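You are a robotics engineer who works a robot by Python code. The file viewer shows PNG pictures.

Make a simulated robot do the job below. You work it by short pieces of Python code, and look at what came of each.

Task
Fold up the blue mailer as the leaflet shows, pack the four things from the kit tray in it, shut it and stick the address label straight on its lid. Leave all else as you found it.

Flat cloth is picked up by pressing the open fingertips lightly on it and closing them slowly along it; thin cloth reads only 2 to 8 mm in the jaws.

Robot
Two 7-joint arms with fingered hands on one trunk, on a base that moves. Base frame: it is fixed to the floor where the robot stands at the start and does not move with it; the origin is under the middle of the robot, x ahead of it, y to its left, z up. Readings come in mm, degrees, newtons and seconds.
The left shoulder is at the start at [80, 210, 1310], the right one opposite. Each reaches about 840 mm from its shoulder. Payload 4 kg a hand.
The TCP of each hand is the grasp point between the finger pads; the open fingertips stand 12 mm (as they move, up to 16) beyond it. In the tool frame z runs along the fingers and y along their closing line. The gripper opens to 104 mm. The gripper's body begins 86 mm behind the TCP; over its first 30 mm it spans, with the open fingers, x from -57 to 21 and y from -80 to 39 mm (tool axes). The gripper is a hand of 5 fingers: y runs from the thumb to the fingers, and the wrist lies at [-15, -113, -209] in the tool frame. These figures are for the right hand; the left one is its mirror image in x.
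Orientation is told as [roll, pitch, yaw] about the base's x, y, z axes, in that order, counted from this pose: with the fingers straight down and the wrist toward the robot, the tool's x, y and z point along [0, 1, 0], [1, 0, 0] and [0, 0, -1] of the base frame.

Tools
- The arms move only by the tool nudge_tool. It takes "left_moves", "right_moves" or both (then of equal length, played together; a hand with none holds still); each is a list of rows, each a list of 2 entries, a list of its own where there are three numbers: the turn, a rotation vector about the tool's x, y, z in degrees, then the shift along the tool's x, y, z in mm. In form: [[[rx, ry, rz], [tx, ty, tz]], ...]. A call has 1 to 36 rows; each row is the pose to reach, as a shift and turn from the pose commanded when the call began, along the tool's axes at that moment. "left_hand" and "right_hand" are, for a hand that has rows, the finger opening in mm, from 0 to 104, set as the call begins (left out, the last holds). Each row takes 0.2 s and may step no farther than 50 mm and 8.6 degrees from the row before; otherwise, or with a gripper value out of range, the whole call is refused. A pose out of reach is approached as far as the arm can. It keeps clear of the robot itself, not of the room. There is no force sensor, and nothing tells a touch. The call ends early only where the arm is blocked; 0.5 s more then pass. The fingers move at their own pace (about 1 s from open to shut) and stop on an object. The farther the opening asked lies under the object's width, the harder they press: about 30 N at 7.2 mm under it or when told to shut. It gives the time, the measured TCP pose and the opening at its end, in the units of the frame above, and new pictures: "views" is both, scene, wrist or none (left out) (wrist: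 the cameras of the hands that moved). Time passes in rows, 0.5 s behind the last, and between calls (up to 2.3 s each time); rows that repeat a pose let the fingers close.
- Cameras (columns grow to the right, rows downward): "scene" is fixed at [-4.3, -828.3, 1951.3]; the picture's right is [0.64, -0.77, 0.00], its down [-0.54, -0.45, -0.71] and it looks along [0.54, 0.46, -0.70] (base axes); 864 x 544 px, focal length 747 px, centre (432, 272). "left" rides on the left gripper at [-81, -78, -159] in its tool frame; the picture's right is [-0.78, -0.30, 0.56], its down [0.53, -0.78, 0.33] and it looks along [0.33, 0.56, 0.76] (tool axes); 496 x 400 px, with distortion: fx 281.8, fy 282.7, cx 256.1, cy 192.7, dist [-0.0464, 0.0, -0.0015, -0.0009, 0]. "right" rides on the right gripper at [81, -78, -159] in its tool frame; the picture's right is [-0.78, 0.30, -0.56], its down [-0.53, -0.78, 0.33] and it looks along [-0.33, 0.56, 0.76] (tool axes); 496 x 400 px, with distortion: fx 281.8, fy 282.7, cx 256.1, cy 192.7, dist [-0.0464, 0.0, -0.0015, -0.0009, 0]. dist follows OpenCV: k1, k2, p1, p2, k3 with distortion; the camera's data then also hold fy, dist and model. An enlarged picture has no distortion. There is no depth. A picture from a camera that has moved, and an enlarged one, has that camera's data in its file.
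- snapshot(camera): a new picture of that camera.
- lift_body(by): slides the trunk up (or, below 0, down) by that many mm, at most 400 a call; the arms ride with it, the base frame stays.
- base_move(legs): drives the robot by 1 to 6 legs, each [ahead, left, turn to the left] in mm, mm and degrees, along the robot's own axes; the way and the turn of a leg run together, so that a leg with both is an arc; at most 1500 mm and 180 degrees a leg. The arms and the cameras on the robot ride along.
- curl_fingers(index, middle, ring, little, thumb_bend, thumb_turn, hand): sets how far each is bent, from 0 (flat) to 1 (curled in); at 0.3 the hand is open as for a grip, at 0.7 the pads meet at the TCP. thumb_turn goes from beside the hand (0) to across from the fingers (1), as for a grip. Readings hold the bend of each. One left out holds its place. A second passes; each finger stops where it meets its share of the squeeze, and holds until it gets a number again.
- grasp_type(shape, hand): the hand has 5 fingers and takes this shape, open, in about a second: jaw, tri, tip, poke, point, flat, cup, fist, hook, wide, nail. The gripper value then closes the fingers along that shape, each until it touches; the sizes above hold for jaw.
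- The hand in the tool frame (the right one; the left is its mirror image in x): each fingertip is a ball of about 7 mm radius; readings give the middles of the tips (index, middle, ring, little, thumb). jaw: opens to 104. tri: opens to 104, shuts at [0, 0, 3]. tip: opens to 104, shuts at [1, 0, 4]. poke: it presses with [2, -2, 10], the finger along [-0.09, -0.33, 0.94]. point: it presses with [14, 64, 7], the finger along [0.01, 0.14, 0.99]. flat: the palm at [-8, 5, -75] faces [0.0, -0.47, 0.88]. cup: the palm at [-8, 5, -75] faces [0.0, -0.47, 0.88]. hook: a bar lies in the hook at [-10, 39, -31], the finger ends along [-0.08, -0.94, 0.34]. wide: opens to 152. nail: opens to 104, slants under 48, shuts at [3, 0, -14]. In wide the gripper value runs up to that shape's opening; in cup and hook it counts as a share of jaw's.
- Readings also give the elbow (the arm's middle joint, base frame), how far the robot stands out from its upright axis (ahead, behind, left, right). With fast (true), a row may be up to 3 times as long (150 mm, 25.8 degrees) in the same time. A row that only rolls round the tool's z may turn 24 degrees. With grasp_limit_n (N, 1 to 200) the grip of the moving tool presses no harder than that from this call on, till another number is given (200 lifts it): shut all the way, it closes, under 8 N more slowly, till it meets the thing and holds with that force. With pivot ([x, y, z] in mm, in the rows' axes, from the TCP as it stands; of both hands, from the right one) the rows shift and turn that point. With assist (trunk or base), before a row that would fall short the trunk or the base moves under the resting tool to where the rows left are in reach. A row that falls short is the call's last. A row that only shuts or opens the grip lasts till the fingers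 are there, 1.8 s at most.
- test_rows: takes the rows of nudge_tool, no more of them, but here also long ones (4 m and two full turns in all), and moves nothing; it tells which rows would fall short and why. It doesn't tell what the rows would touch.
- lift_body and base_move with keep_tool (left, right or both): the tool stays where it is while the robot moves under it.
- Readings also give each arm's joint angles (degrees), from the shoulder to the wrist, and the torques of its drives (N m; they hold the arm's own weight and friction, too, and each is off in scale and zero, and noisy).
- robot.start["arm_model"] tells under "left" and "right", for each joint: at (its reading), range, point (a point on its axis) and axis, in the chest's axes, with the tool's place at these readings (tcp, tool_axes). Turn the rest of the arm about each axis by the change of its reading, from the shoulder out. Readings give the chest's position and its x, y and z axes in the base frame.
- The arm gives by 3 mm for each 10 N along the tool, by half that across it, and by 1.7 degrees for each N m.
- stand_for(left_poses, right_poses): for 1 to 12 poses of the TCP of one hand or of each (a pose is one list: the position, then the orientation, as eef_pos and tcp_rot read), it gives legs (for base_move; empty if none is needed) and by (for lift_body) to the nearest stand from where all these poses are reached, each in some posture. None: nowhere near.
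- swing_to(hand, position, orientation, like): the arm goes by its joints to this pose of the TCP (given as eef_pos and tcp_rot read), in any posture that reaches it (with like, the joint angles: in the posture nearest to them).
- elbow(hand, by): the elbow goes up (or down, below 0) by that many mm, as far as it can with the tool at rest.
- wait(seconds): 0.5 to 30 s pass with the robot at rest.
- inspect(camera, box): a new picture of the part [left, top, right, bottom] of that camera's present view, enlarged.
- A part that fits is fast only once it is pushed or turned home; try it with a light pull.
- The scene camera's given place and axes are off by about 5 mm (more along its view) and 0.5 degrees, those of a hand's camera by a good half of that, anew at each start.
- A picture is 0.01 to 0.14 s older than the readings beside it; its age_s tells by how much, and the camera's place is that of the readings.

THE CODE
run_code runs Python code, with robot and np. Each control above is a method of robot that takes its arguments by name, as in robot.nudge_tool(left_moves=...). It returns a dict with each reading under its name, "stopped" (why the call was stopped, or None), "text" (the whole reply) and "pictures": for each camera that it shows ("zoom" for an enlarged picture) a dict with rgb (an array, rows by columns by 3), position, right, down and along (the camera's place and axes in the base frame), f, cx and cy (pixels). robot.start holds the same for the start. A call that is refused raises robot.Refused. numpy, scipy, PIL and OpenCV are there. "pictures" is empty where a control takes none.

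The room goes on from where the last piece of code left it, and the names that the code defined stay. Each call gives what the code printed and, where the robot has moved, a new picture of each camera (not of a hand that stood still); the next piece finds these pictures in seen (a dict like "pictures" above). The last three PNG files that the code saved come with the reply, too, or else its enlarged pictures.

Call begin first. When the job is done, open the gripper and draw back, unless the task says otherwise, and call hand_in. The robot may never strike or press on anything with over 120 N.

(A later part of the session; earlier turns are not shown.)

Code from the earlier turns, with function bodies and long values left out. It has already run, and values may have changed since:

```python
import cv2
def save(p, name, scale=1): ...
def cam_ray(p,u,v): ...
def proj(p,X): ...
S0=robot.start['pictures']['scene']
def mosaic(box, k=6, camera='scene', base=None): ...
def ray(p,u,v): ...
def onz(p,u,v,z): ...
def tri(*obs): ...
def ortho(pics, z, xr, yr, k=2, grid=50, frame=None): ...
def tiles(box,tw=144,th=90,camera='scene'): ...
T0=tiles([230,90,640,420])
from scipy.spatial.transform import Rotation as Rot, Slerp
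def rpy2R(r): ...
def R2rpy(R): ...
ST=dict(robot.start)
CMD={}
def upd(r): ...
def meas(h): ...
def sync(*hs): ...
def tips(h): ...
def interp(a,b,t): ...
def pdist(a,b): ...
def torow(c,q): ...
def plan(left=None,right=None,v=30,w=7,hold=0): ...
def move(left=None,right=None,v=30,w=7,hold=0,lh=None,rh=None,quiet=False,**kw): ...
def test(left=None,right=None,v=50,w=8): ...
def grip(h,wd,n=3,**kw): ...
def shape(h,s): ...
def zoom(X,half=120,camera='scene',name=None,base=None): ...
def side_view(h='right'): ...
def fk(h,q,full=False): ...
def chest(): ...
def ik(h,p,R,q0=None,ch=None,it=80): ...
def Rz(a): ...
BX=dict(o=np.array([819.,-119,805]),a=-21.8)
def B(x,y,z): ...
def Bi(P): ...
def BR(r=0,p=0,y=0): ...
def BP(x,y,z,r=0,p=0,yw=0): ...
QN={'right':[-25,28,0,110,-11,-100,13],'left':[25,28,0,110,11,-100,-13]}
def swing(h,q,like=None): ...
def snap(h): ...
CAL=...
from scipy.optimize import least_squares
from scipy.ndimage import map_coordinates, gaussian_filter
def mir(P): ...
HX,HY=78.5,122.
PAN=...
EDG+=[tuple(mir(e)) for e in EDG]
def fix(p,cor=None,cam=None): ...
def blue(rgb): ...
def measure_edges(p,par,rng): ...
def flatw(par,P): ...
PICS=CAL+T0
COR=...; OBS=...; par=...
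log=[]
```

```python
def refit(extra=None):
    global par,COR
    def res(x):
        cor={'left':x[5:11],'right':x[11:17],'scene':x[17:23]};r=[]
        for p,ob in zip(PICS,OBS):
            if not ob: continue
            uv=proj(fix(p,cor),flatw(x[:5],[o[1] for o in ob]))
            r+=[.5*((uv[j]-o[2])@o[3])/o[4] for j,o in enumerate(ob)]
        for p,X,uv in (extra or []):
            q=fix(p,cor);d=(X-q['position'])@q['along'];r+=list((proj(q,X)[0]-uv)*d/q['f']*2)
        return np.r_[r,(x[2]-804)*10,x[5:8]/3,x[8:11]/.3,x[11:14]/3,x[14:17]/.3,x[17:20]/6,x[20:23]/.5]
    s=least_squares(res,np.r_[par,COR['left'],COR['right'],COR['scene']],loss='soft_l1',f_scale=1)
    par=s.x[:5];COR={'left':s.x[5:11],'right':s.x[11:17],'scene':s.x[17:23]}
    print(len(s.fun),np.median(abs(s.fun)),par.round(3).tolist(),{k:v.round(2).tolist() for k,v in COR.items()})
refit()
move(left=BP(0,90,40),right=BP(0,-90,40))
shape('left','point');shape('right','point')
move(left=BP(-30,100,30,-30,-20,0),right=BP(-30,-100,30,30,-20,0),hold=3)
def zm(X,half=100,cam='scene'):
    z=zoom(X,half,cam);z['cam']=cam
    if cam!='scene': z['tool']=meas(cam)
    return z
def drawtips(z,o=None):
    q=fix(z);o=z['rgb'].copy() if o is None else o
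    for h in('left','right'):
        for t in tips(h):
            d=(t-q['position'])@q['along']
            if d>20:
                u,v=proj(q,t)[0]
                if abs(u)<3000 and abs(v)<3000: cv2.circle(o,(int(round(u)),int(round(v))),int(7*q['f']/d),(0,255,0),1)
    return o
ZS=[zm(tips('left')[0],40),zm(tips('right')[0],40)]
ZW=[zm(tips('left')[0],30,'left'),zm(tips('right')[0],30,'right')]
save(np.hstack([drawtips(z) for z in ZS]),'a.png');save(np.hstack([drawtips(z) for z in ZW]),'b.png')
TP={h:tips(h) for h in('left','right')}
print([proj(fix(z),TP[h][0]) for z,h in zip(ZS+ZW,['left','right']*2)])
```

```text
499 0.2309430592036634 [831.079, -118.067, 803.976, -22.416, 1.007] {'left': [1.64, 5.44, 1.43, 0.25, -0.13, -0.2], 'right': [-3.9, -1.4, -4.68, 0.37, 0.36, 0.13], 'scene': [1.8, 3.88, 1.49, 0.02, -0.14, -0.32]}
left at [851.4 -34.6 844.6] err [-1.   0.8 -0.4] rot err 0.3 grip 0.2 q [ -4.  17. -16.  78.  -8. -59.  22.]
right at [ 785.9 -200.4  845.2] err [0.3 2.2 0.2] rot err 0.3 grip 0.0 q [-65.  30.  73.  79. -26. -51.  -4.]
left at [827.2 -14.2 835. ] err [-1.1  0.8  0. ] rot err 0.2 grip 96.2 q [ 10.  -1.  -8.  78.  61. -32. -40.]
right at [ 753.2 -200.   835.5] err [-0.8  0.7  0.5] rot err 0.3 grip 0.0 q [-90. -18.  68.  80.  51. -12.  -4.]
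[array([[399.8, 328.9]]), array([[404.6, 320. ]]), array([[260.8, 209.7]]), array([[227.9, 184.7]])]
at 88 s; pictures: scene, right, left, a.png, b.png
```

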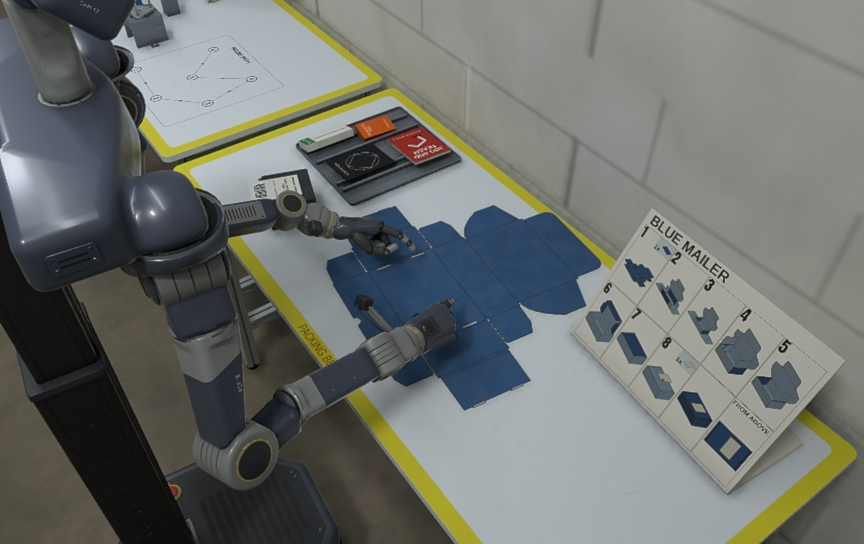

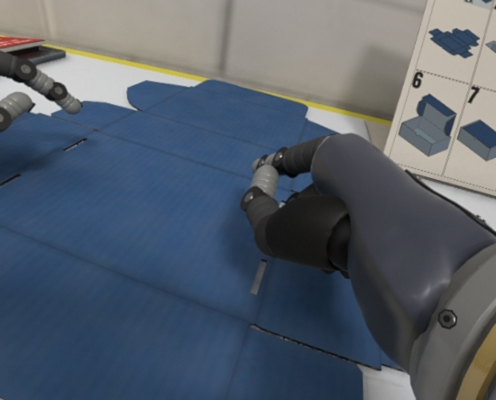

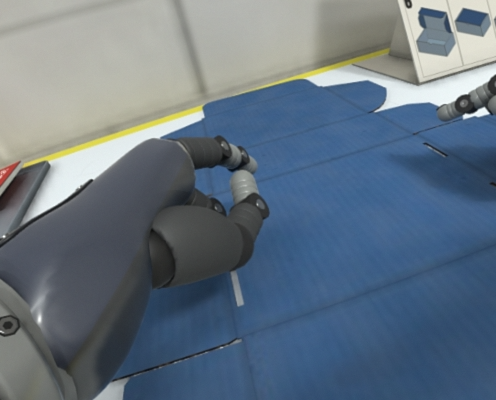

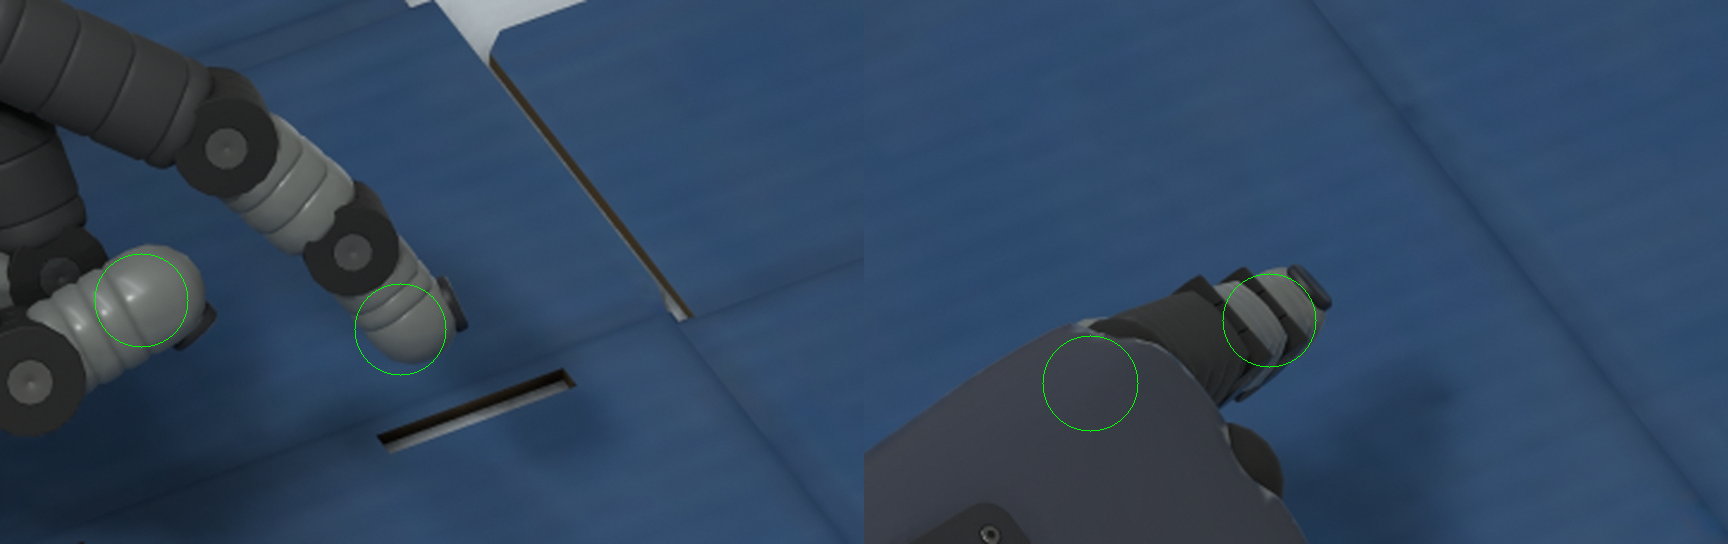

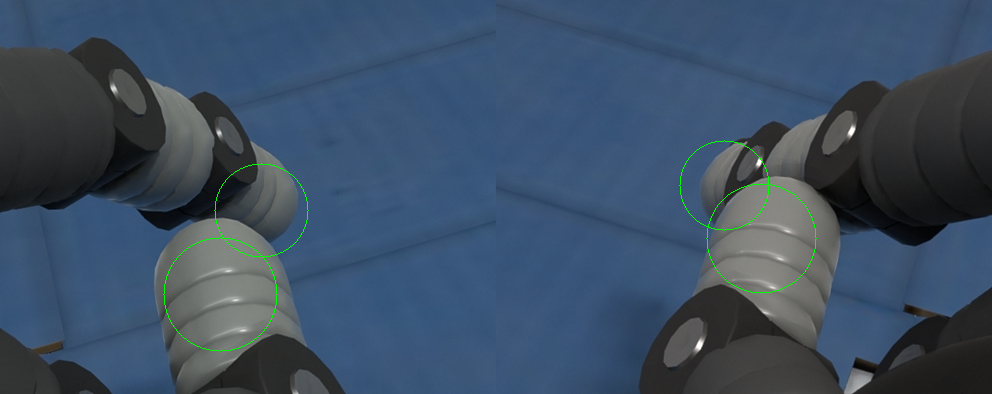

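```python
EXTRA=[(ZS[0],TP['left'][0],np.array([412,322])),(ZS[1],TP['right'][0],np.array([420,307])),(ZW[0],TP['left'][0],np.array([257,203])),(ZW[1],TP['right'][0],np.array([239,183]))]
refit(EXTRA)
BX=dict(o=np.array([par[0],par[1],803.5]),a=par[3]);SC=par[4]
ANG={n:0. for n in PAN}
def panT(ang=None):
    ang=ang or ANG;T={'floor':(np.eye(3),np.zeros(3))}
    for n,(pa,hp,ax,_) in PAN.items():
        if pa is None: continue
        R=Rot.from_rotvec(np.radians(ang[n])*np.array([*ax,0.])).as_matrix();p=np.array([*hp,0.])*SC
        Rp,tp=T[pa];T[n]=(Rp@R,Rp@(p-R@p)+tp)
    return T
def PP(n,x,y,z=0,ang=None):
    R,t=panT(ang)[n];return R@np.array([x*SC,y*SC,z])+t
def polys(ang=None,bx=None):
    T=panT(ang);bx=bx or BX;Rb=Rz(bx['a'])@bx.get('tilt',np.eye(3))
    return {n:bx['o']+((np.c_[np.array(PAN[n][3])*SC,np.zeros(len(PAN[n][3]))])@T[n][0].T+T[n][1])@Rb.T for n in PAN}
def overlay(z,ang=None,bx=None,tip=False,only=None,k=1):
    q=fix(z);o=z['rgb'].copy()
    if tip:o=drawtips(z,o)
    if k!=1:o=cv2.resize(o,None,fx=k,fy=k,interpolation=cv2.INTER_CUBIC)
    for n,P in polys(ang,bx).items():
        if only and n not in only: continue
        for a,b in zip(P,np.roll(P,-1,0)):
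            X=a+np.linspace(0,1,max(2,int(np.linalg.norm(b-a)/4)))[:,None]*(b-a)
            D=X-q['position'];ok=(D@q['along'])>.55*np.linalg.norm(D,axis=1)
            for u,v in (proj(q,X[ok])+.5)*k-.5 if ok.any() else []:
                if 0<=u<o.shape[1] and 0<=v<o.shape[0]: cv2.circle(o,(int(round(u)),int(round(v))),1,(255,230,0),-1)
    return o
move(left=BP(-20,230,150),right=BP(-120,-330,150))
z=zm(B(80,0,0),260);save(overlay(z),'a.png')
save(np.hstack([overlay(snap('left')),overlay(CAL[1])]),'b.png')
o=ortho([fix(t) for t in [S0]+T0],804.3,(-190,420),(-320,320),k=2,grid=50,frame=(BX['o'][:2],BX['a']));save(o,'c.png')
```

```text
507 0.25901309384936 [830.487, -117.425, 803.933, -22.442, 1.005] {'left': [1.89, 4.73, 2.56, 0.18, -0.14, -0.15], 'right': [-2.67, -2.27, -3.64, 0.29, 0.29, 0.16], 'scene': [1.39, 7.06, -3.29, 0.02, -0.22, -0.35]}
left at [897.7 103.1 953.3] err [-2.1  0.3 -0.2] rot err 0.3 grip 96.2 q [ 13.  20.  -7.  95.   7. -78.  -7.]
right at [ 594.5 -377.9  956.6] err [ 0.9 -1.3  3.1] rot err 0.3 grip 0.0 q [-78. -34.  86. 114.  31. -71.   7.]
at 91 s; pictures: scene, right, left, a.png, b.png, c.png
```

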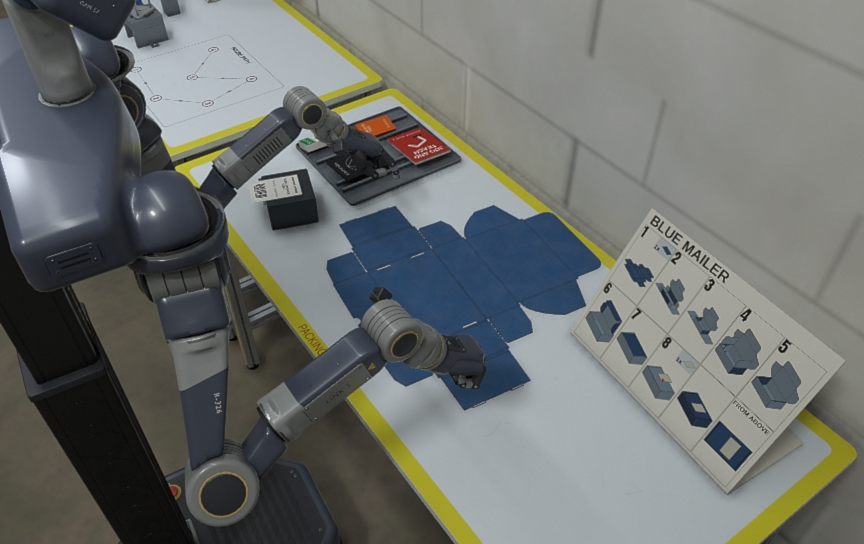

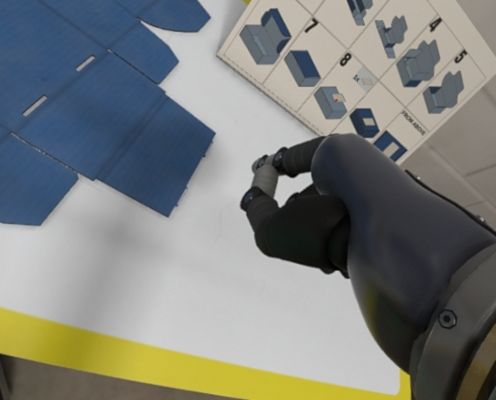

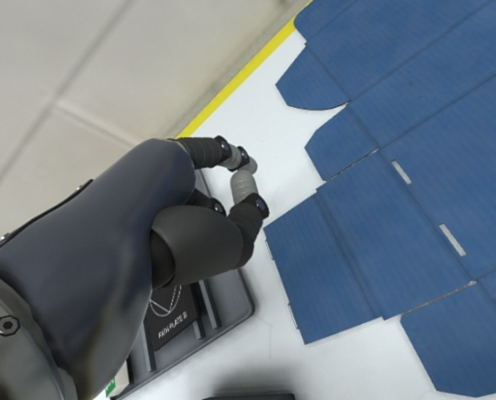

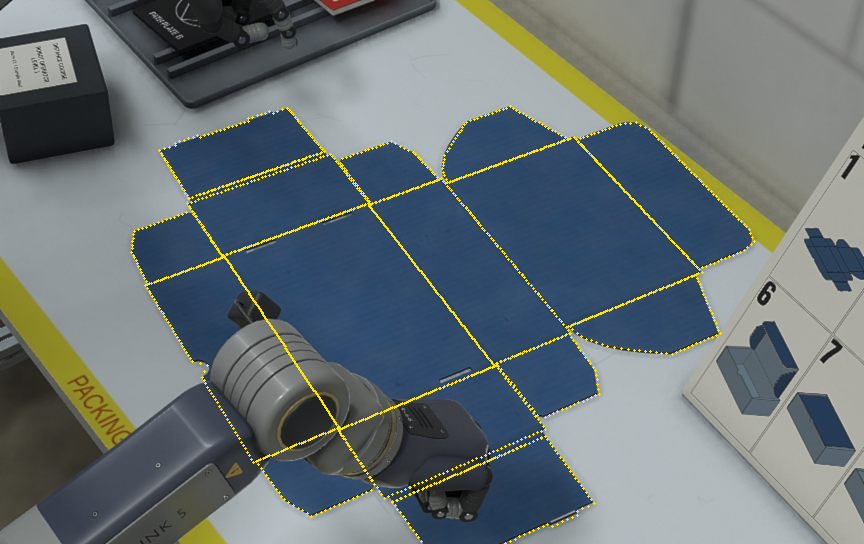

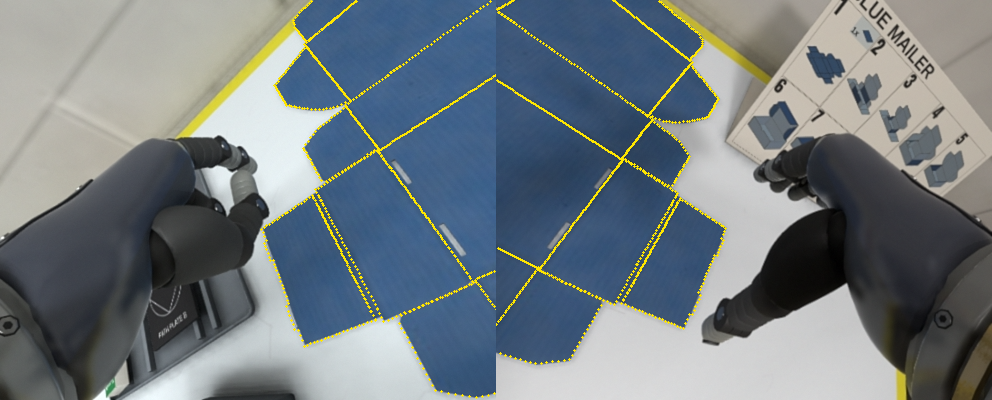

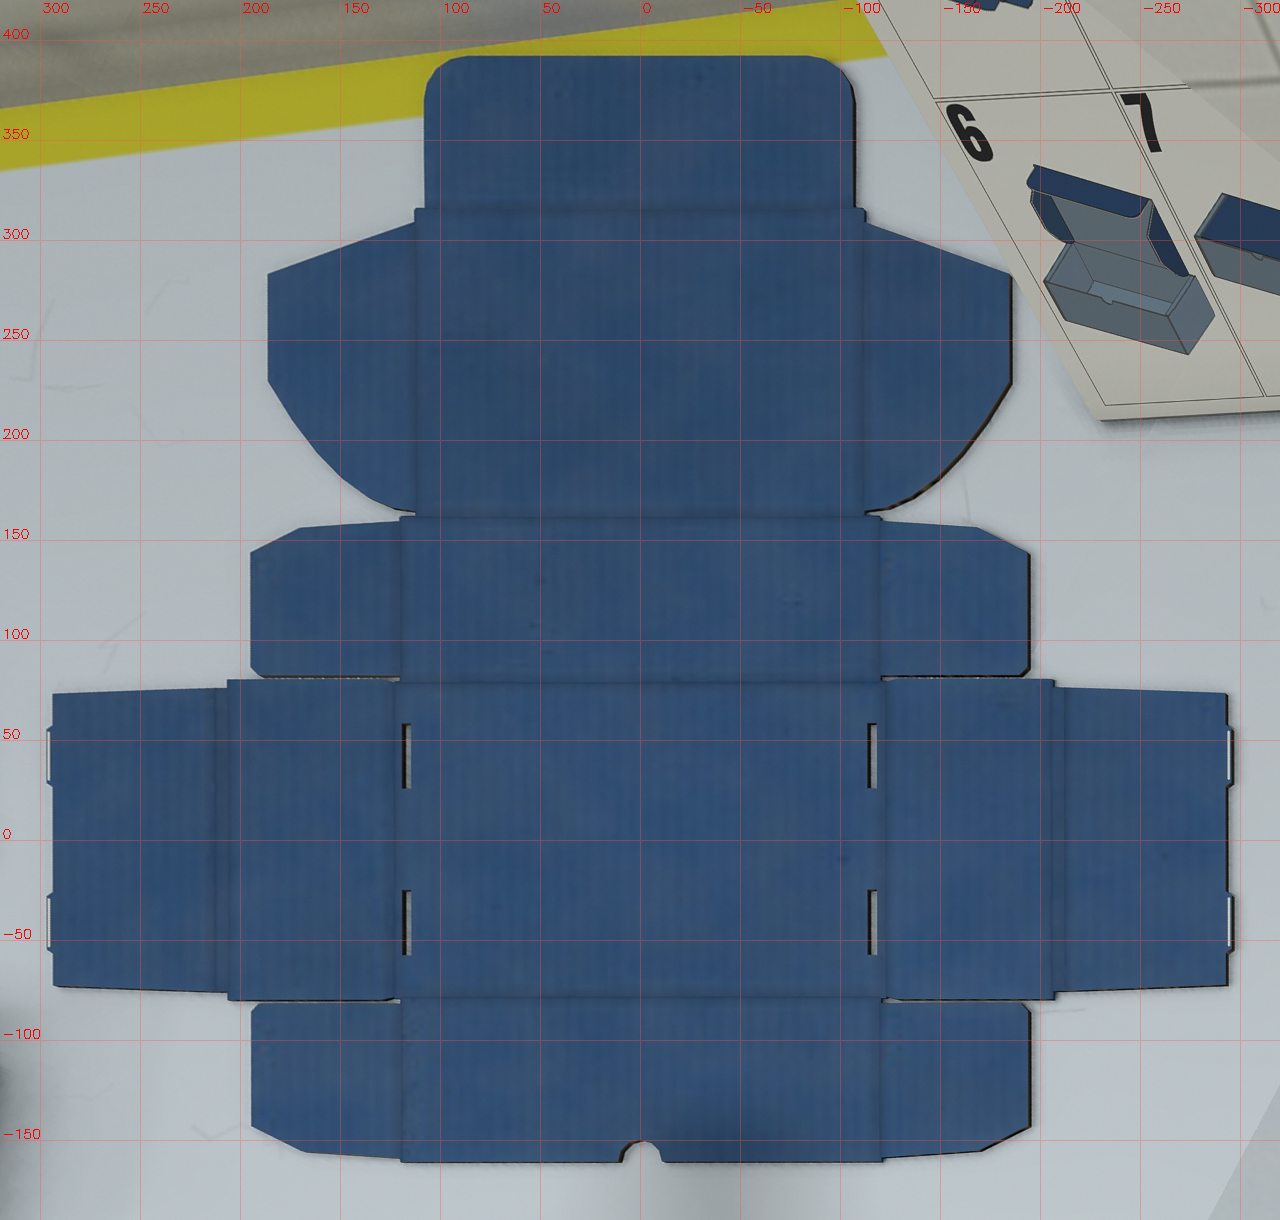

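```python
def attip(h,X,R,i=0,t=None):
    t=np.array(ST[h+'_fingertips'][i]) if t is None else np.array(t)
    return (np.array(X)-R@t,R)
def btips(h): return Bi(tips(h))
shape('left','poke');shape('right','nail');grip('right',24,5)
print(ST['right_fingertips'],ST['right_bend'])
r=upd(robot.curl_fingers(hand='right',index=1.0));print(ST['right_fingertips'],ST['right_bend'])
RL=BR(0,0,-60);RR=BR(0,6,0)
move(left=attip('left',B(10,50,60),RL),right=attip('right',B(-178,-60,50),RR,4))
move(left=attip('left',B(10,50,14),RL),right=attip('right',B(-178,-60,16),RR,4),v=15)
move(left=attip('left',B(10,50,3),RL),v=4)
print(btips('left')[0],btips('right'))
def shot(X,half=60,cam='scene',name='a.png',ov=False,tip=False):
    z=zm(X,half,cam);save(overlay(z,tip=tip) if ov else z,name);return z
shot(tips('right')[4],30,'right','a.png');shot(tips('right')[4],60,'scene','b.png');
```

```text
[[4.0, 18.0, -13.6], [-8.6, -3.7, -46.7], [-25.4, -7.0, -54.8], [-37.5, -8.0, -61.2], [1.9, -20.3, -14.7]] [0.71, 0.93, 0.95, 0.96, 0.5, 1.0]
[[3.8, -10.3, -38.7], [-8.6, -3.7, -46.7], [-25.4, -7.0, -54.8], [-37.5, -8.0, -61.2], [1.9, -20.3, -14.7]] [0.9, 0.93, 0.95, 0.96, 0.5, 1.0]
left at [861.  -75.5 867.9] err [-1.  -1.2  0.6] rot err 0.2 grip 0.2 q [  4.  34. -18.  59.  40. -68. -56.]
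right at [ 658.1 -113.5  835.8] err [-1.5  0.3 -1. ] rot err 0.2 grip 30.3 q [-83.  -5.  46.  98. -17. -71.  42.]
left at [860.7 -74.5 823. ] err [-1.3 -0.2  1.7] rot err 0.1 grip 0.2 q [  3.  34. -18.  51.  42. -62. -61.]
right at [ 661.6 -113.8  803.4] err [2.  0.  0.6] rot err 0.2 grip 30.3 q [-82.  -5.  45.  92. -18. -66.  45.]
left at [860.1 -74.9 814.4] err [-1.9 -0.6  4.1] rot err 0.3 grip 0.2 q [  2.  34. -18.  49.  42. -60. -62.]
[ 8.5 48.7  7.1] [[-158.8  -57.1   58.2]
 [-157.9  -70.6   46.9]
 [-160.3  -87.4   55.2]
 [-160.8  -98.7   61.6]
 [-177.8  -60.    16.9]]
at 102 s; pictures: scene, right, left, a.png, b.png
```

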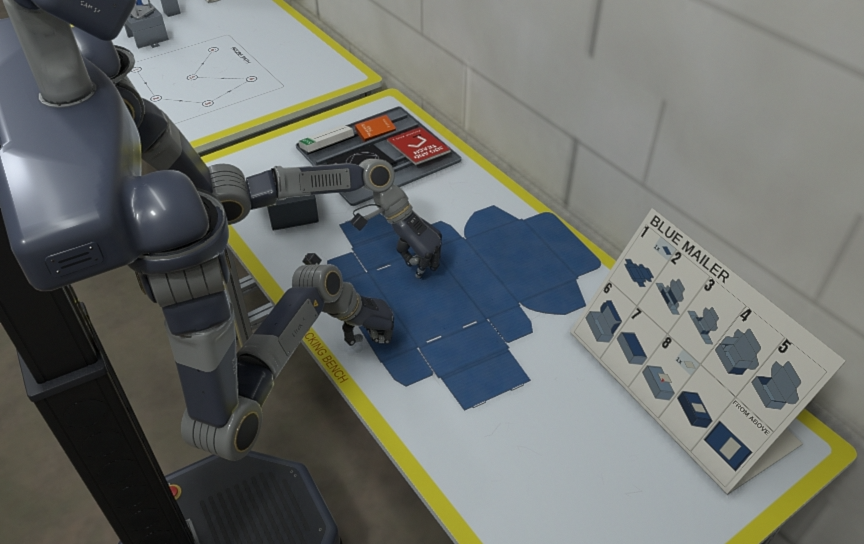

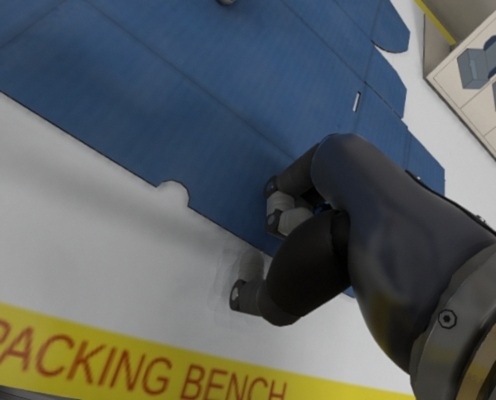

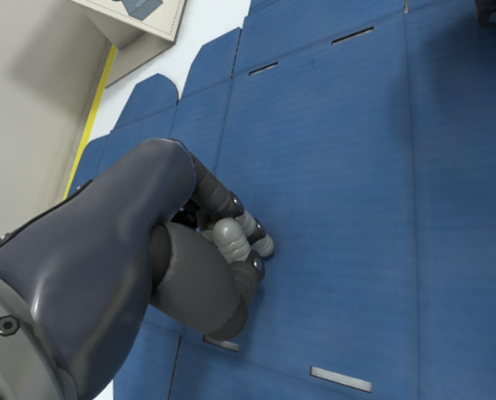

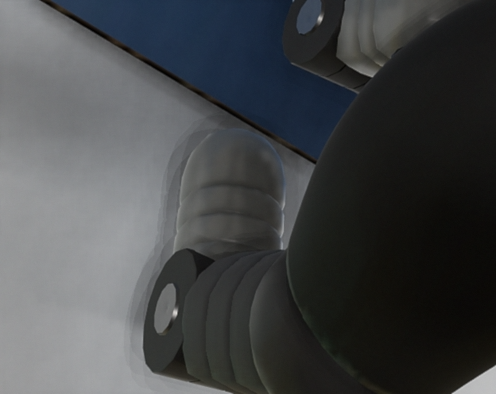

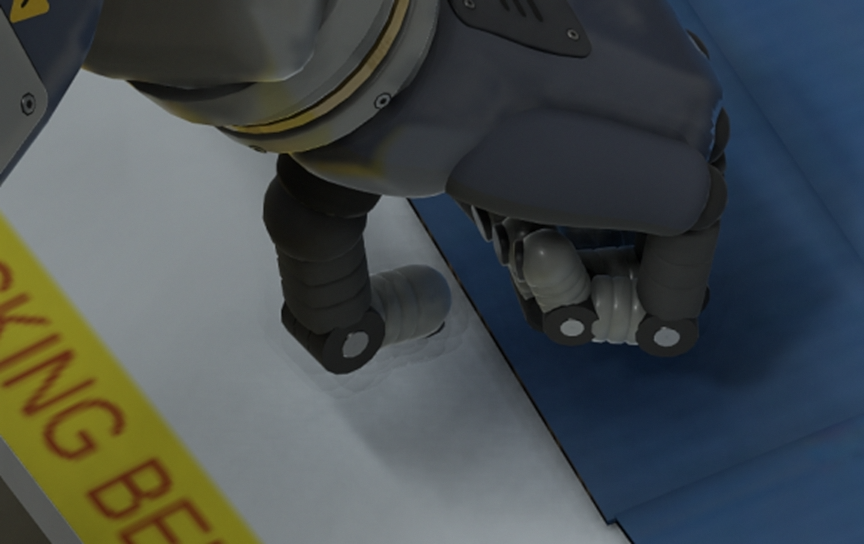

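```python
def rel(h,d): return (CMD[h][0]+Rz(BX['a'])@np.array(d,float),CMD[h][1])
def st(h,i=0): print(h,'tip',btips(h)[i],'lag',(meas(h)[0]-CMD[h][0])@Rz(BX['a']),'tool',ST[h+'_fingertips'][i],'tq',np.array(ST[h+'_joint torques']))
for k in range(6):
    move(right=rel('right',[0,0,-2]),quiet=True);st('right',4)
    if (meas('right')[0]-CMD['right'][0])[2]>2.5: break
shot(tips('right')[4],30,'right','a.png');shot(tips('right')[4],40,'scene','b.png');
```

```text
right tip [-177.4  -59.5   16.1] lag [0.6 0.6 2. ] tool [1.9, -20.3, -14.7] tq [ 0.6  3.2  0.8  5.7 -0.4  0.7 -0. ]
right tip [-177.   -59.    13.4] lag [1.  1.1 1.3] tool [1.9, -20.3, -14.7] tq [-0.1  3.3  0.6  5.8 -0.4  0.6  0. ]
right tip [-178.6  -59.1   11.6] lag [-0.6  1.   1.5] tool [1.9, -20.3, -14.7] tq [ 0.3  3.3  0.8  6.1 -0.4  0.6  0. ]
right tip [-178.5  -58.     9. ] lag [-0.5  2.1  1. ] tool [1.9, -20.3, -14.7] tq [ 0.   3.5  0.5  5.5 -0.5  0.7  0. ]
right tip [-178.6  -58.5    8.1] lag [-0.6  1.5  2.1] tool [1.9, -20.3, -14.7] tq [-0.1  2.8  0.5  6.2 -0.4  0.5  0. ]
right tip [-177.7  -58.     5.1] lag [0.3 2.  1.1] tool [1.9, -20.3, -14.7] tq [ 0.4  3.1  0.6  5.9 -0.5  0.7  0.1]
at 106 s; pictures: scene, right, a.png, b.png
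```

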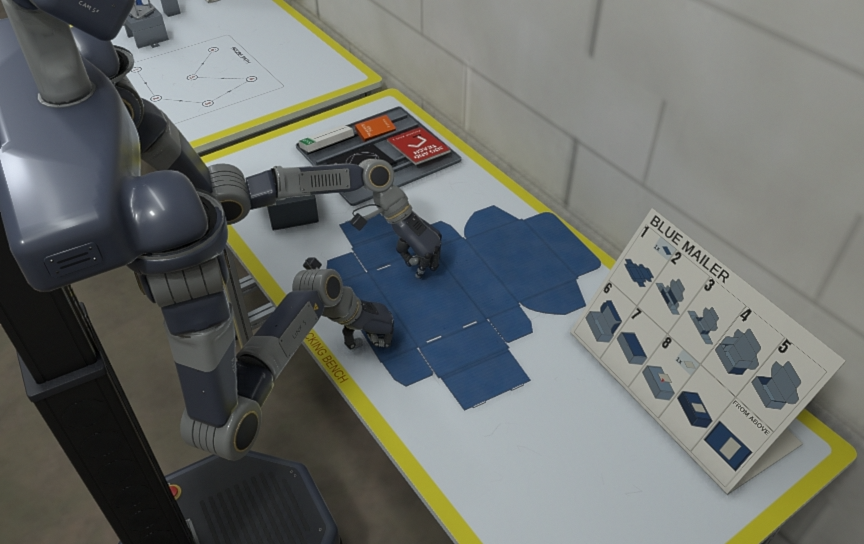

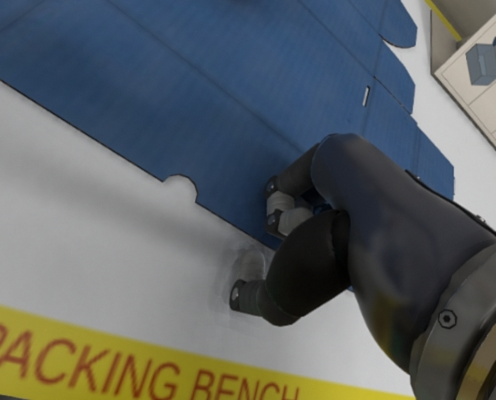

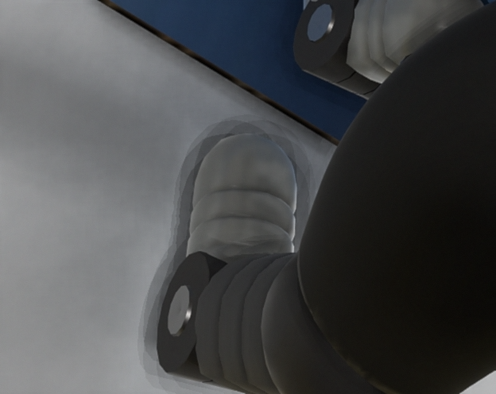

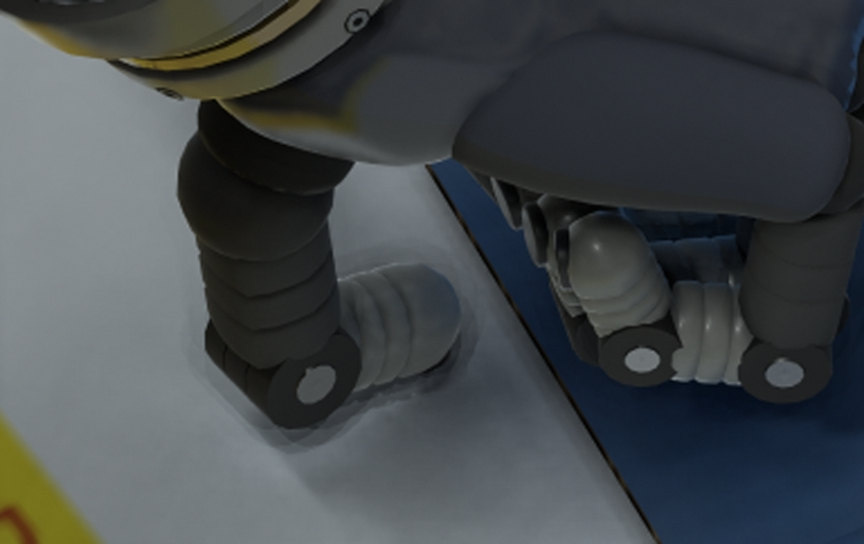

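```python
for k in range(4):
    move(right=rel('right',[0,0,-1.5]),quiet=True);st('right',4)
    if (meas('right')[0]-CMD['right'][0])[2]>3: break
for k in range(6):
    move(right=rel('right',[2.5,0,0]),quiet=True);st('right',4)
shot(tips('right')[4],30,'right','a.png');shot(tips('right')[4],40,'scene','b.png');
```

```text
right tip [-178.6  -57.8    4. ] lag [-0.6  2.3  1.4] tool [1.9, -20.3, -14.7] tq [ 0.9  2.2  0.9  4.9 -0.4  0.6 -0.1]
right tip [-179.1  -58.     3.8] lag [-1.1  2.   2.7] tool [1.9, -20.3, -14.7] tq [ 0.1  3.2  0.5  4.4 -0.1  0.5 -0. ]
right tip [-178.6  -57.6    5.1] lag [-1.1  1.9  3.7] tool [2.5, -20.0, -16.6] tq [ 0.4  2.6  0.8  3.9 -0.3  0.4 -0.1]
right tip [-175.2  -56.4    4.9] lag [-0.2  3.1  3.5] tool [2.5, -20.0, -16.6] tq [ 0.6  1.7  0.7  3.7 -0.5  0.4 -0. ]
right tip [-173.   -57.7    4.1] lag [-0.5  1.9  2.7] tool [2.5, -20.0, -16.6] tq [ 0.7  1.6  1.   3.6 -0.5  0.4 -0. ]
right tip [-171.   -56.6    4. ] lag [-1.5  2.2  3.4] tool [3.2, -19.4, -15.9] tq [ 0.9  2.   1.2  3.4 -0.5  0.4 -0.1]
right tip [-166.1  -57.4    3.5] lag [0.9 1.5 2.8] tool [3.2, -19.4, -15.9] tq [ 0.7  2.3  1.   4.  -0.5  0.5 -0. ]
right tip [-165.1  -56.2    5. ] lag [-0.6  2.7  4.4] tool [3.2, -19.4, -15.9] tq [ 0.8  2.8  1.1  3.3 -0.7  0.6  0. ]
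right tip [-163.7  -57.9    5.2] lag [-1.6  1.9  4.1] tool [2.3, -19.6, -16.3] tq [ 0.9  2.4  1.5  3.5 -0.7  0.8  0. ]
at 112 s; pictures: scene, right, a.png, b.png
```

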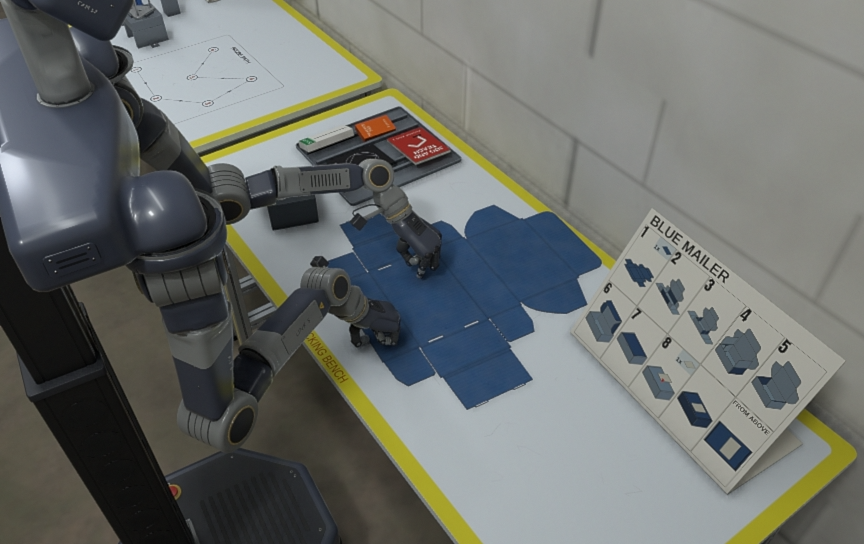

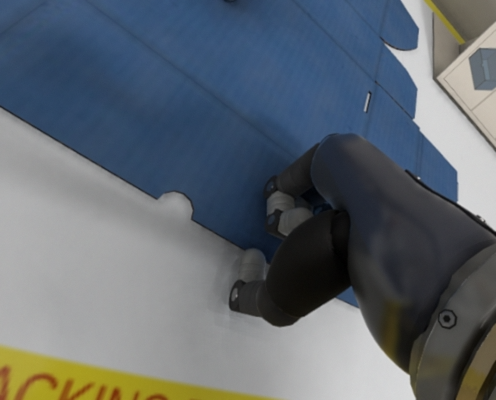

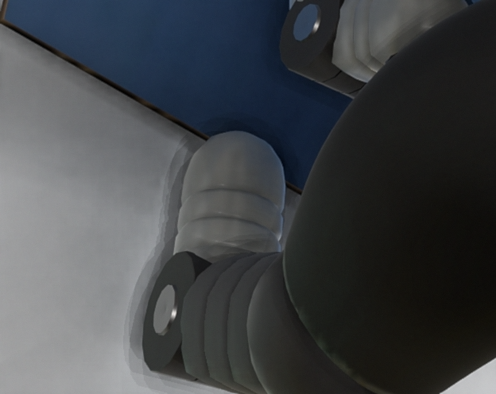

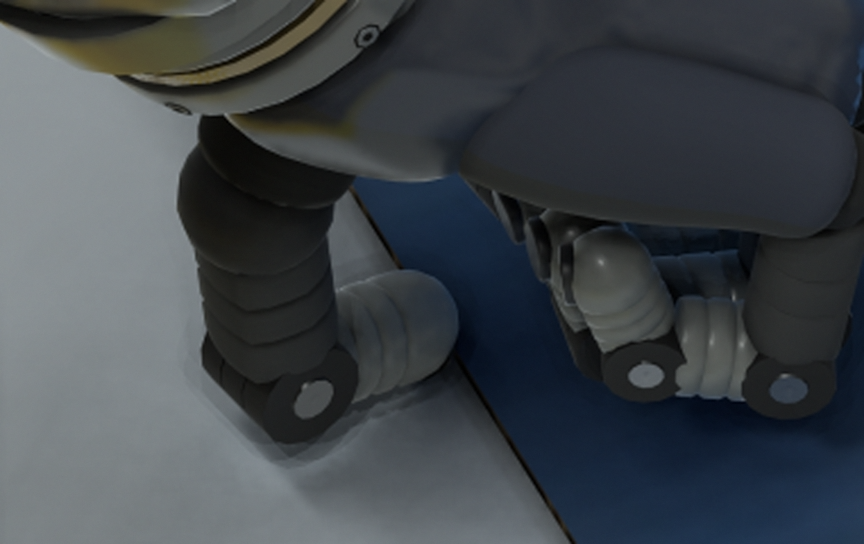

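```python
move(right=[rel('right',[1,0,5]),rel('right',[3,0,17])],v=3,quiet=True);st('right',4)
shot(tips('right')[4],40,'right','a.png');shot(tips('right')[4],80,'scene','b.png',ov=True);
```

```text
right tip [-159.   -58.6   18.2] lag [1.  1.5 0.7] tool [1.9, -20.4, -15.6] tq [ 0.2  4.   0.7  5.8 -0.4  0.6 -0. ]
at 114 s; pictures: scene, right, a.png, b.png
```

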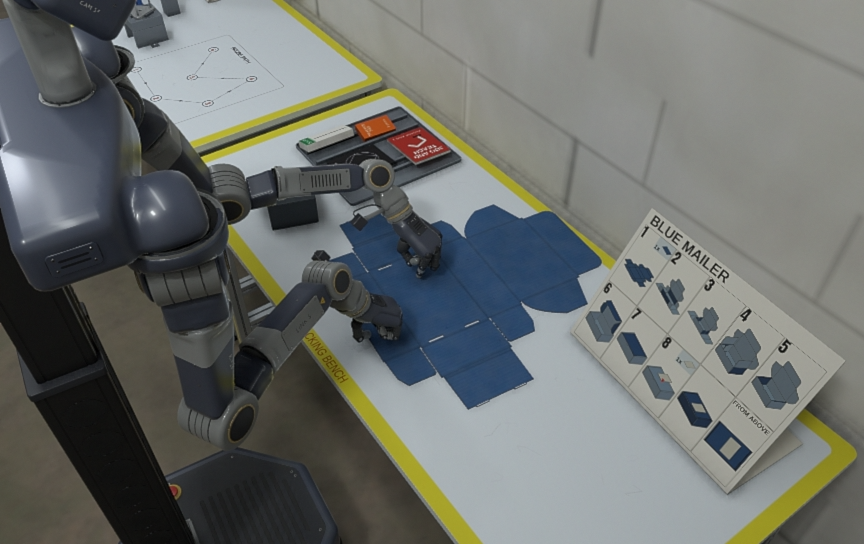

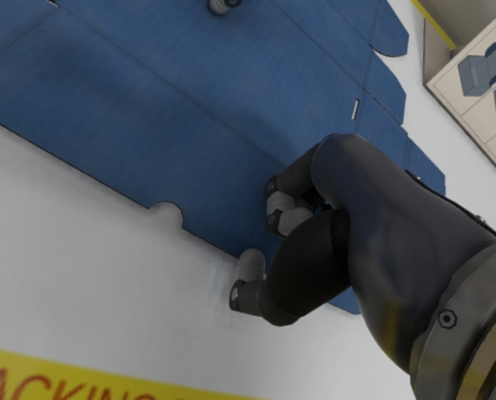

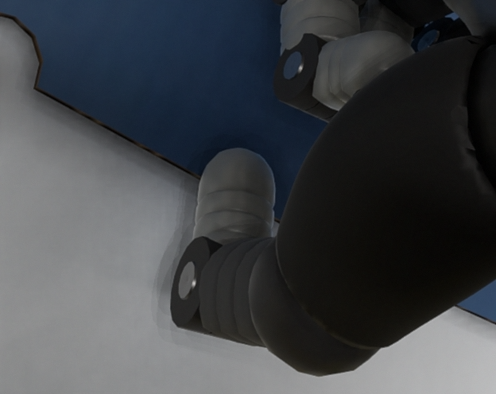

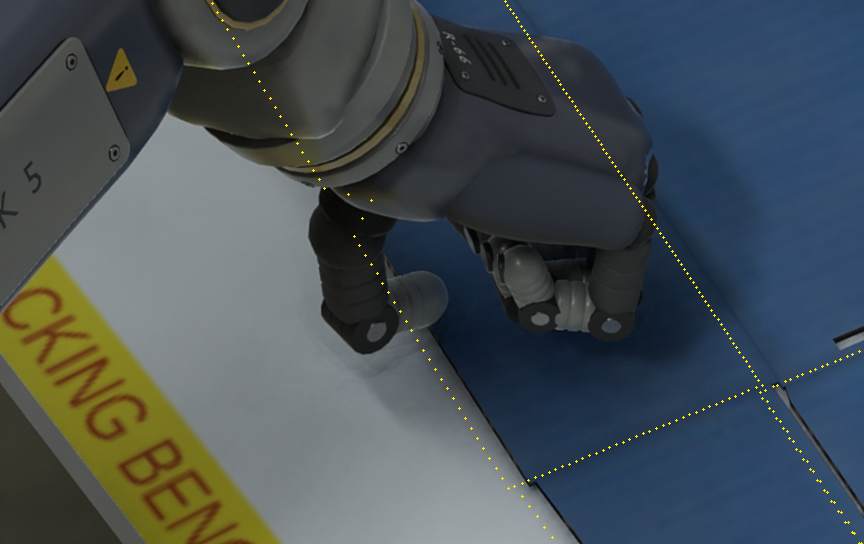

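```python
move(left=rel('left',[0,0,60]),right=rel('right',[-10,0,40]),quiet=True)
FREE={} # free (cut) edges per panel, as index pairs
for n,(pa,hp,ax,P) in PAN.items():
    k=len(P)
    if n=='floor' or n[:2]=='st': FREE[n]=[]
    elif n=='front': FREE[n]=[(1,2),(4,5)]
    elif n in('back','lid'): FREE[n]=[]
    elif n[:2]=='so': FREE[n]=[(0,1),(2,3)]
    elif n[:2]=='si': FREE[n]=[(0,1),(1,2),(5,6),(9,10),(10,11)]
    else: FREE[n]=[(i,i+1) for i in range(k-1)]
def edge_obs(p,ang,bx,rng,only=None):
    q=fix(p);g=gaussian_filter(p['rgb'][...,0].astype(float),.7);bl=gaussian_filter(blue(p['rgb']),.7);H,W=g.shape;out=[]
    PL=polys(ang,bx)
    for n,es in FREE.items():
        if only and n not in only: continue
        cen=PL[n].mean(0)
        for i,j in es:
            a,b=PL[n][i],PL[n][j];L=np.linalg.norm(b-a)
            if L<14: continue
            for t in np.linspace(.25,.75,max(1,int(L/18))):
                m=a+(b-a)*t;D=m-q['position']
                if D@q['along']<max(40,.6*np.linalg.norm(D)): continue
                uv=proj(q,[m,m+(b-a)/L,cen]);tt=uv[1]-uv[0];nn=np.array([-tt[1],tt[0]])/np.linalg.norm(tt);sc=q['f']/(D@q['along'])
                if nn@(uv[2]-uv[0])>0: nn=-nn
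                r=max(rng*sc,4);s=np.arange(-r,r,.25);pts=uv[0]+s[:,None]*nn
                if pts.min()<3 or pts[:,0].max()>W-4 or pts[:,1].max()>H-4: continue
                v=map_coordinates(g,pts.T[::-1],order=1);bb=map_coordinates(bl,pts.T[::-1],order=1)
                if bb[0]<.18 or v[-1]<105 or bb[-1]>.06: continue
                mid=(v[0]+v[-1])/2;k=np.argmax(v>mid)
                if k==0 or bb[max(0,k-int(12+8*sc))]<.15: continue
                out.append((n,i,j,t,pts[k]-(pts[k]-pts[k-1])*((v[k]-mid)/(v[k]-v[k-1])),nn,sc))
    return out
def locate(pics,free=(),rngs=(14,7,3.5),only=None,pose=True,pts=()):
    free=list(free)
    def unpack(x):
        a=dict(ANG);a.update(dict(zip(free,x[3:])));return a,dict(o=np.array([x[0],x[1],BX['o'][2]]),a=x[2])
    x=np.r_[BX['o'][:2],BX['a'],[ANG[n] for n in free]];x0=x.copy();Q=[fix(p) for p in pics]
    for rng in rngs:
        O=[edge_obs(p,*unpack(x),rng,only) for p in pics]
        def res(x):
            PL=polys(*unpack(x));r=[]
            for q,ob in zip(Q,O):
                if ob:
                    uv=proj(q,[PL[o[0]][o[1]]*(1-o[3])+PL[o[0]][o[2]]*o[3] for o in ob]);r+=[((uv[k]-o[4])@o[5])/o[6] for k,o in enumerate(ob)]
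            for p,n,i,u,v in pts:
                q=fix(p);r+=list(3*(proj(q,PL[n][i])[0]-[u,v])*((PL[n][i]-q['position'])@q['along'])/q['f'])
            return np.r_[r,(x-x0)[:3]*(.02 if pose else 100),(x-x0)[3:]*.01]
        s=least_squares(res,x,loss='soft_l1',f_scale=.7);x=s.x
    a,b=unpack(x);ANG.update(a);d=Bi(b['o']);da=b['a']-BX['a'];BX.update(b)
    print('n',[len(o) for o in O],'med %.2f'%np.median(abs(s.fun)),'box',BX['o'],'%.1f'%BX['a'],'moved',d[:2],'%.1f'%da,{n:round(ANG[n],1) for n in free})
def look(half=250,c=(60,0,30)): return zm(B(*c),half)
z=look();pl,pr=snap('left'),snap('right')
locate([z,pl,pr]);save(overlay(z),'a.png')
```

```text
n [74, 26, 25] med 0.35 box [ 833.4 -119.1  803.5] -21.7 moved [ 3.3 -0.4] 0.7 {}
at 115 s; pictures: scene, right, left, a.png
```

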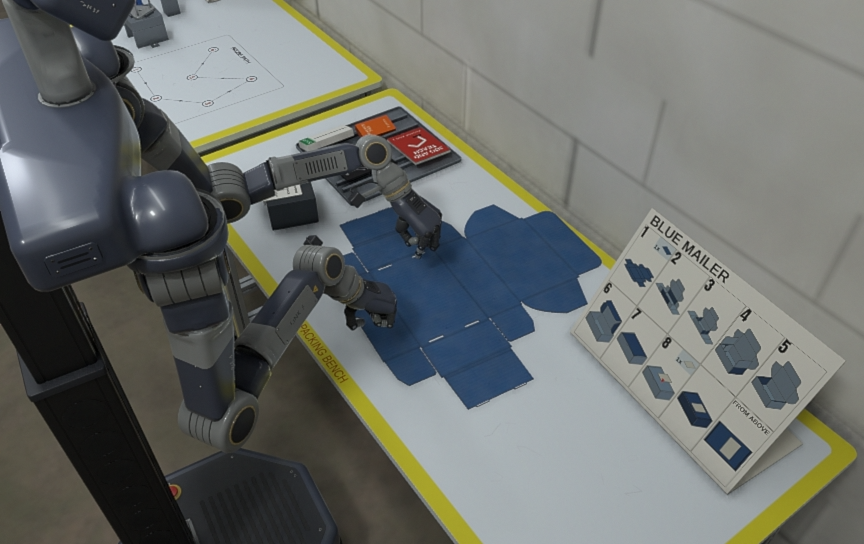

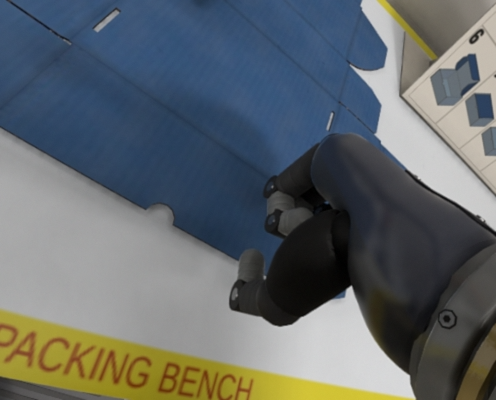

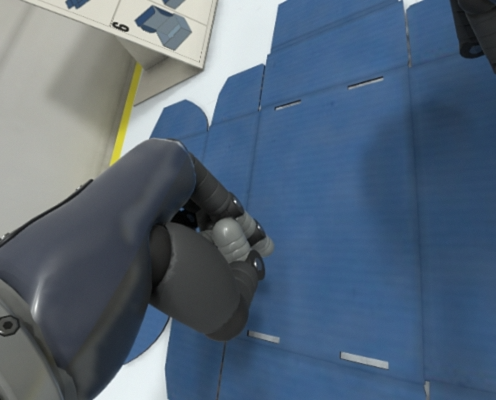

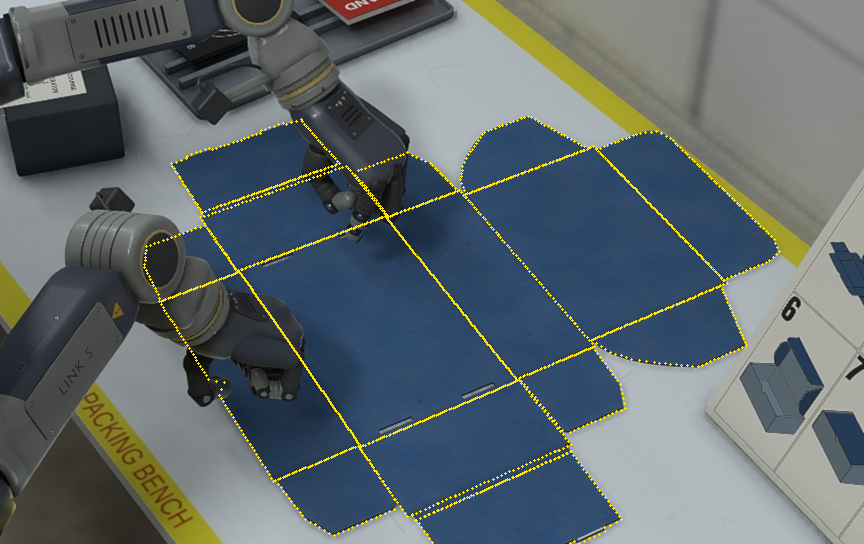

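```python
def wrench(h,t0):
    c,C=chest();P,Rt,pts,ax=fk(h,ST[h+'_joint angles'],True)
    J=np.cross(ax,P-pts)/1000
    F=-np.linalg.lstsq(J,np.array(ST[h+'_joint torques'])-t0,rcond=None)[0]
    return (C@F)@Rz(BX['a'])
def tq(h): return np.array(ST[h+'_joint torques'])
shape('left','jaw');grip('left',104,3)
move(left=BP(0,10,40,0,0,-75),right=attip('right',B(-176,-40,30),BR(0,10,0),4))
move(left=BP(0,10,16,0,0,-75),right=attip('right',B(-176,-40,12),BR(0,10,0),4),v=10,quiet=True)
tl,tr=tq('left'),tq('right')
move(left=BP(0,10,4,0,0,-75),right=attip('right',B(-176,-40,-1),BR(0,10,0),4),v=4,quiet=True)
print(btips('left'),wrench('left',tl),wrench('right',tr));st('right',4)
for k in range(6):
    move(right=rel('right',[3,0,0]),quiet=True);st('right',4);print(wrench('right',tr))
shot(tips('right')[4],30,'right','a.png');shot(tips('right')[4],60,'scene','b.png',ov=True);
```

```text
left at [ 837.2 -110.3  844.8] err [ 0.1 -0.5  1.3] rot err 0.2 grip 99.2 q [ -1.  39. -20.  48.  46. -68. -69.]
right at [671.5 -99.2 817.2] err [1.  0.2 2.6] rot err 0.5 grip 30.2 q [-78.   2.  45.  91. -17. -70.  37.]
[[ 10.6 -49.4   7.7]
 [ 27.  -45.8   6.9]
 [ 42.8 -41.9  10.8]
 [ 56.4 -32.2  27.4]
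 [-14.3  65.4   6.8]] [-0.9  0.8  8.1] [-4.5 -1.7 10.6]
right tip [-176.2  -38.8    4.8] lag [-0.   2.   5.5] tool [1.4, -20.5, -16.0] tq [ 0.8  3.5  0.5  3.1 -0.2  0.7 -0. ]
right tip [-173.1  -38.3    3.7] lag [-0.6  0.7  4.2] tool [3.1, -20.0, -16.2] tq [ 0.7  2.7  0.6  3.3 -0.6  0.5  0. ]
[-2.5 -0.   8.9]
right tip [-169.8  -38.9    4.8] lag [-1.   1.1  5.6] tool [2.1, -19.2, -16.0] tq [ 0.8  3.5  0.5  3.6 -0.4  0.5 -0.1]
[-3.2 -1.   8.5]
right tip [-165.8  -38.4    3.5] lag [-0.1  1.6  4.3] tool [2.1, -19.2, -16.0] tq [ 1.   3.8  0.8  3.6 -0.5  0.7 -0.1]
[-5.  -1.2  9.4]
right tip [-166.4  -36.     5. ] lag [-1.2  2.6  5. ] tool [3.6, -21.7, -16.4] tq [ 0.9  3.2  1.   3.8 -0.7  0.9  0. ]
[-5.1 -0.7  9.3]
right tip [-162.8  -37.5    4.8] lag [-0.8  3.2  4.9] tool [1.5, -21.6, -16.3] tq [ 1.3  3.4  0.9  3.3 -0.7  1.3  0.1]
[-7.5 -1.7 11.9]
right tip [-160.8  -37.     5.7] lag [-2.3  2.3  5.9] tool [2.8, -21.0, -16.3] tq [ 1.5  3.3  1.4  3.2 -1.   1.3  0. ]
[-8.7 -1.3 12.6]
at 124 s; pictures: scene, right, left, a.png, b.png
```

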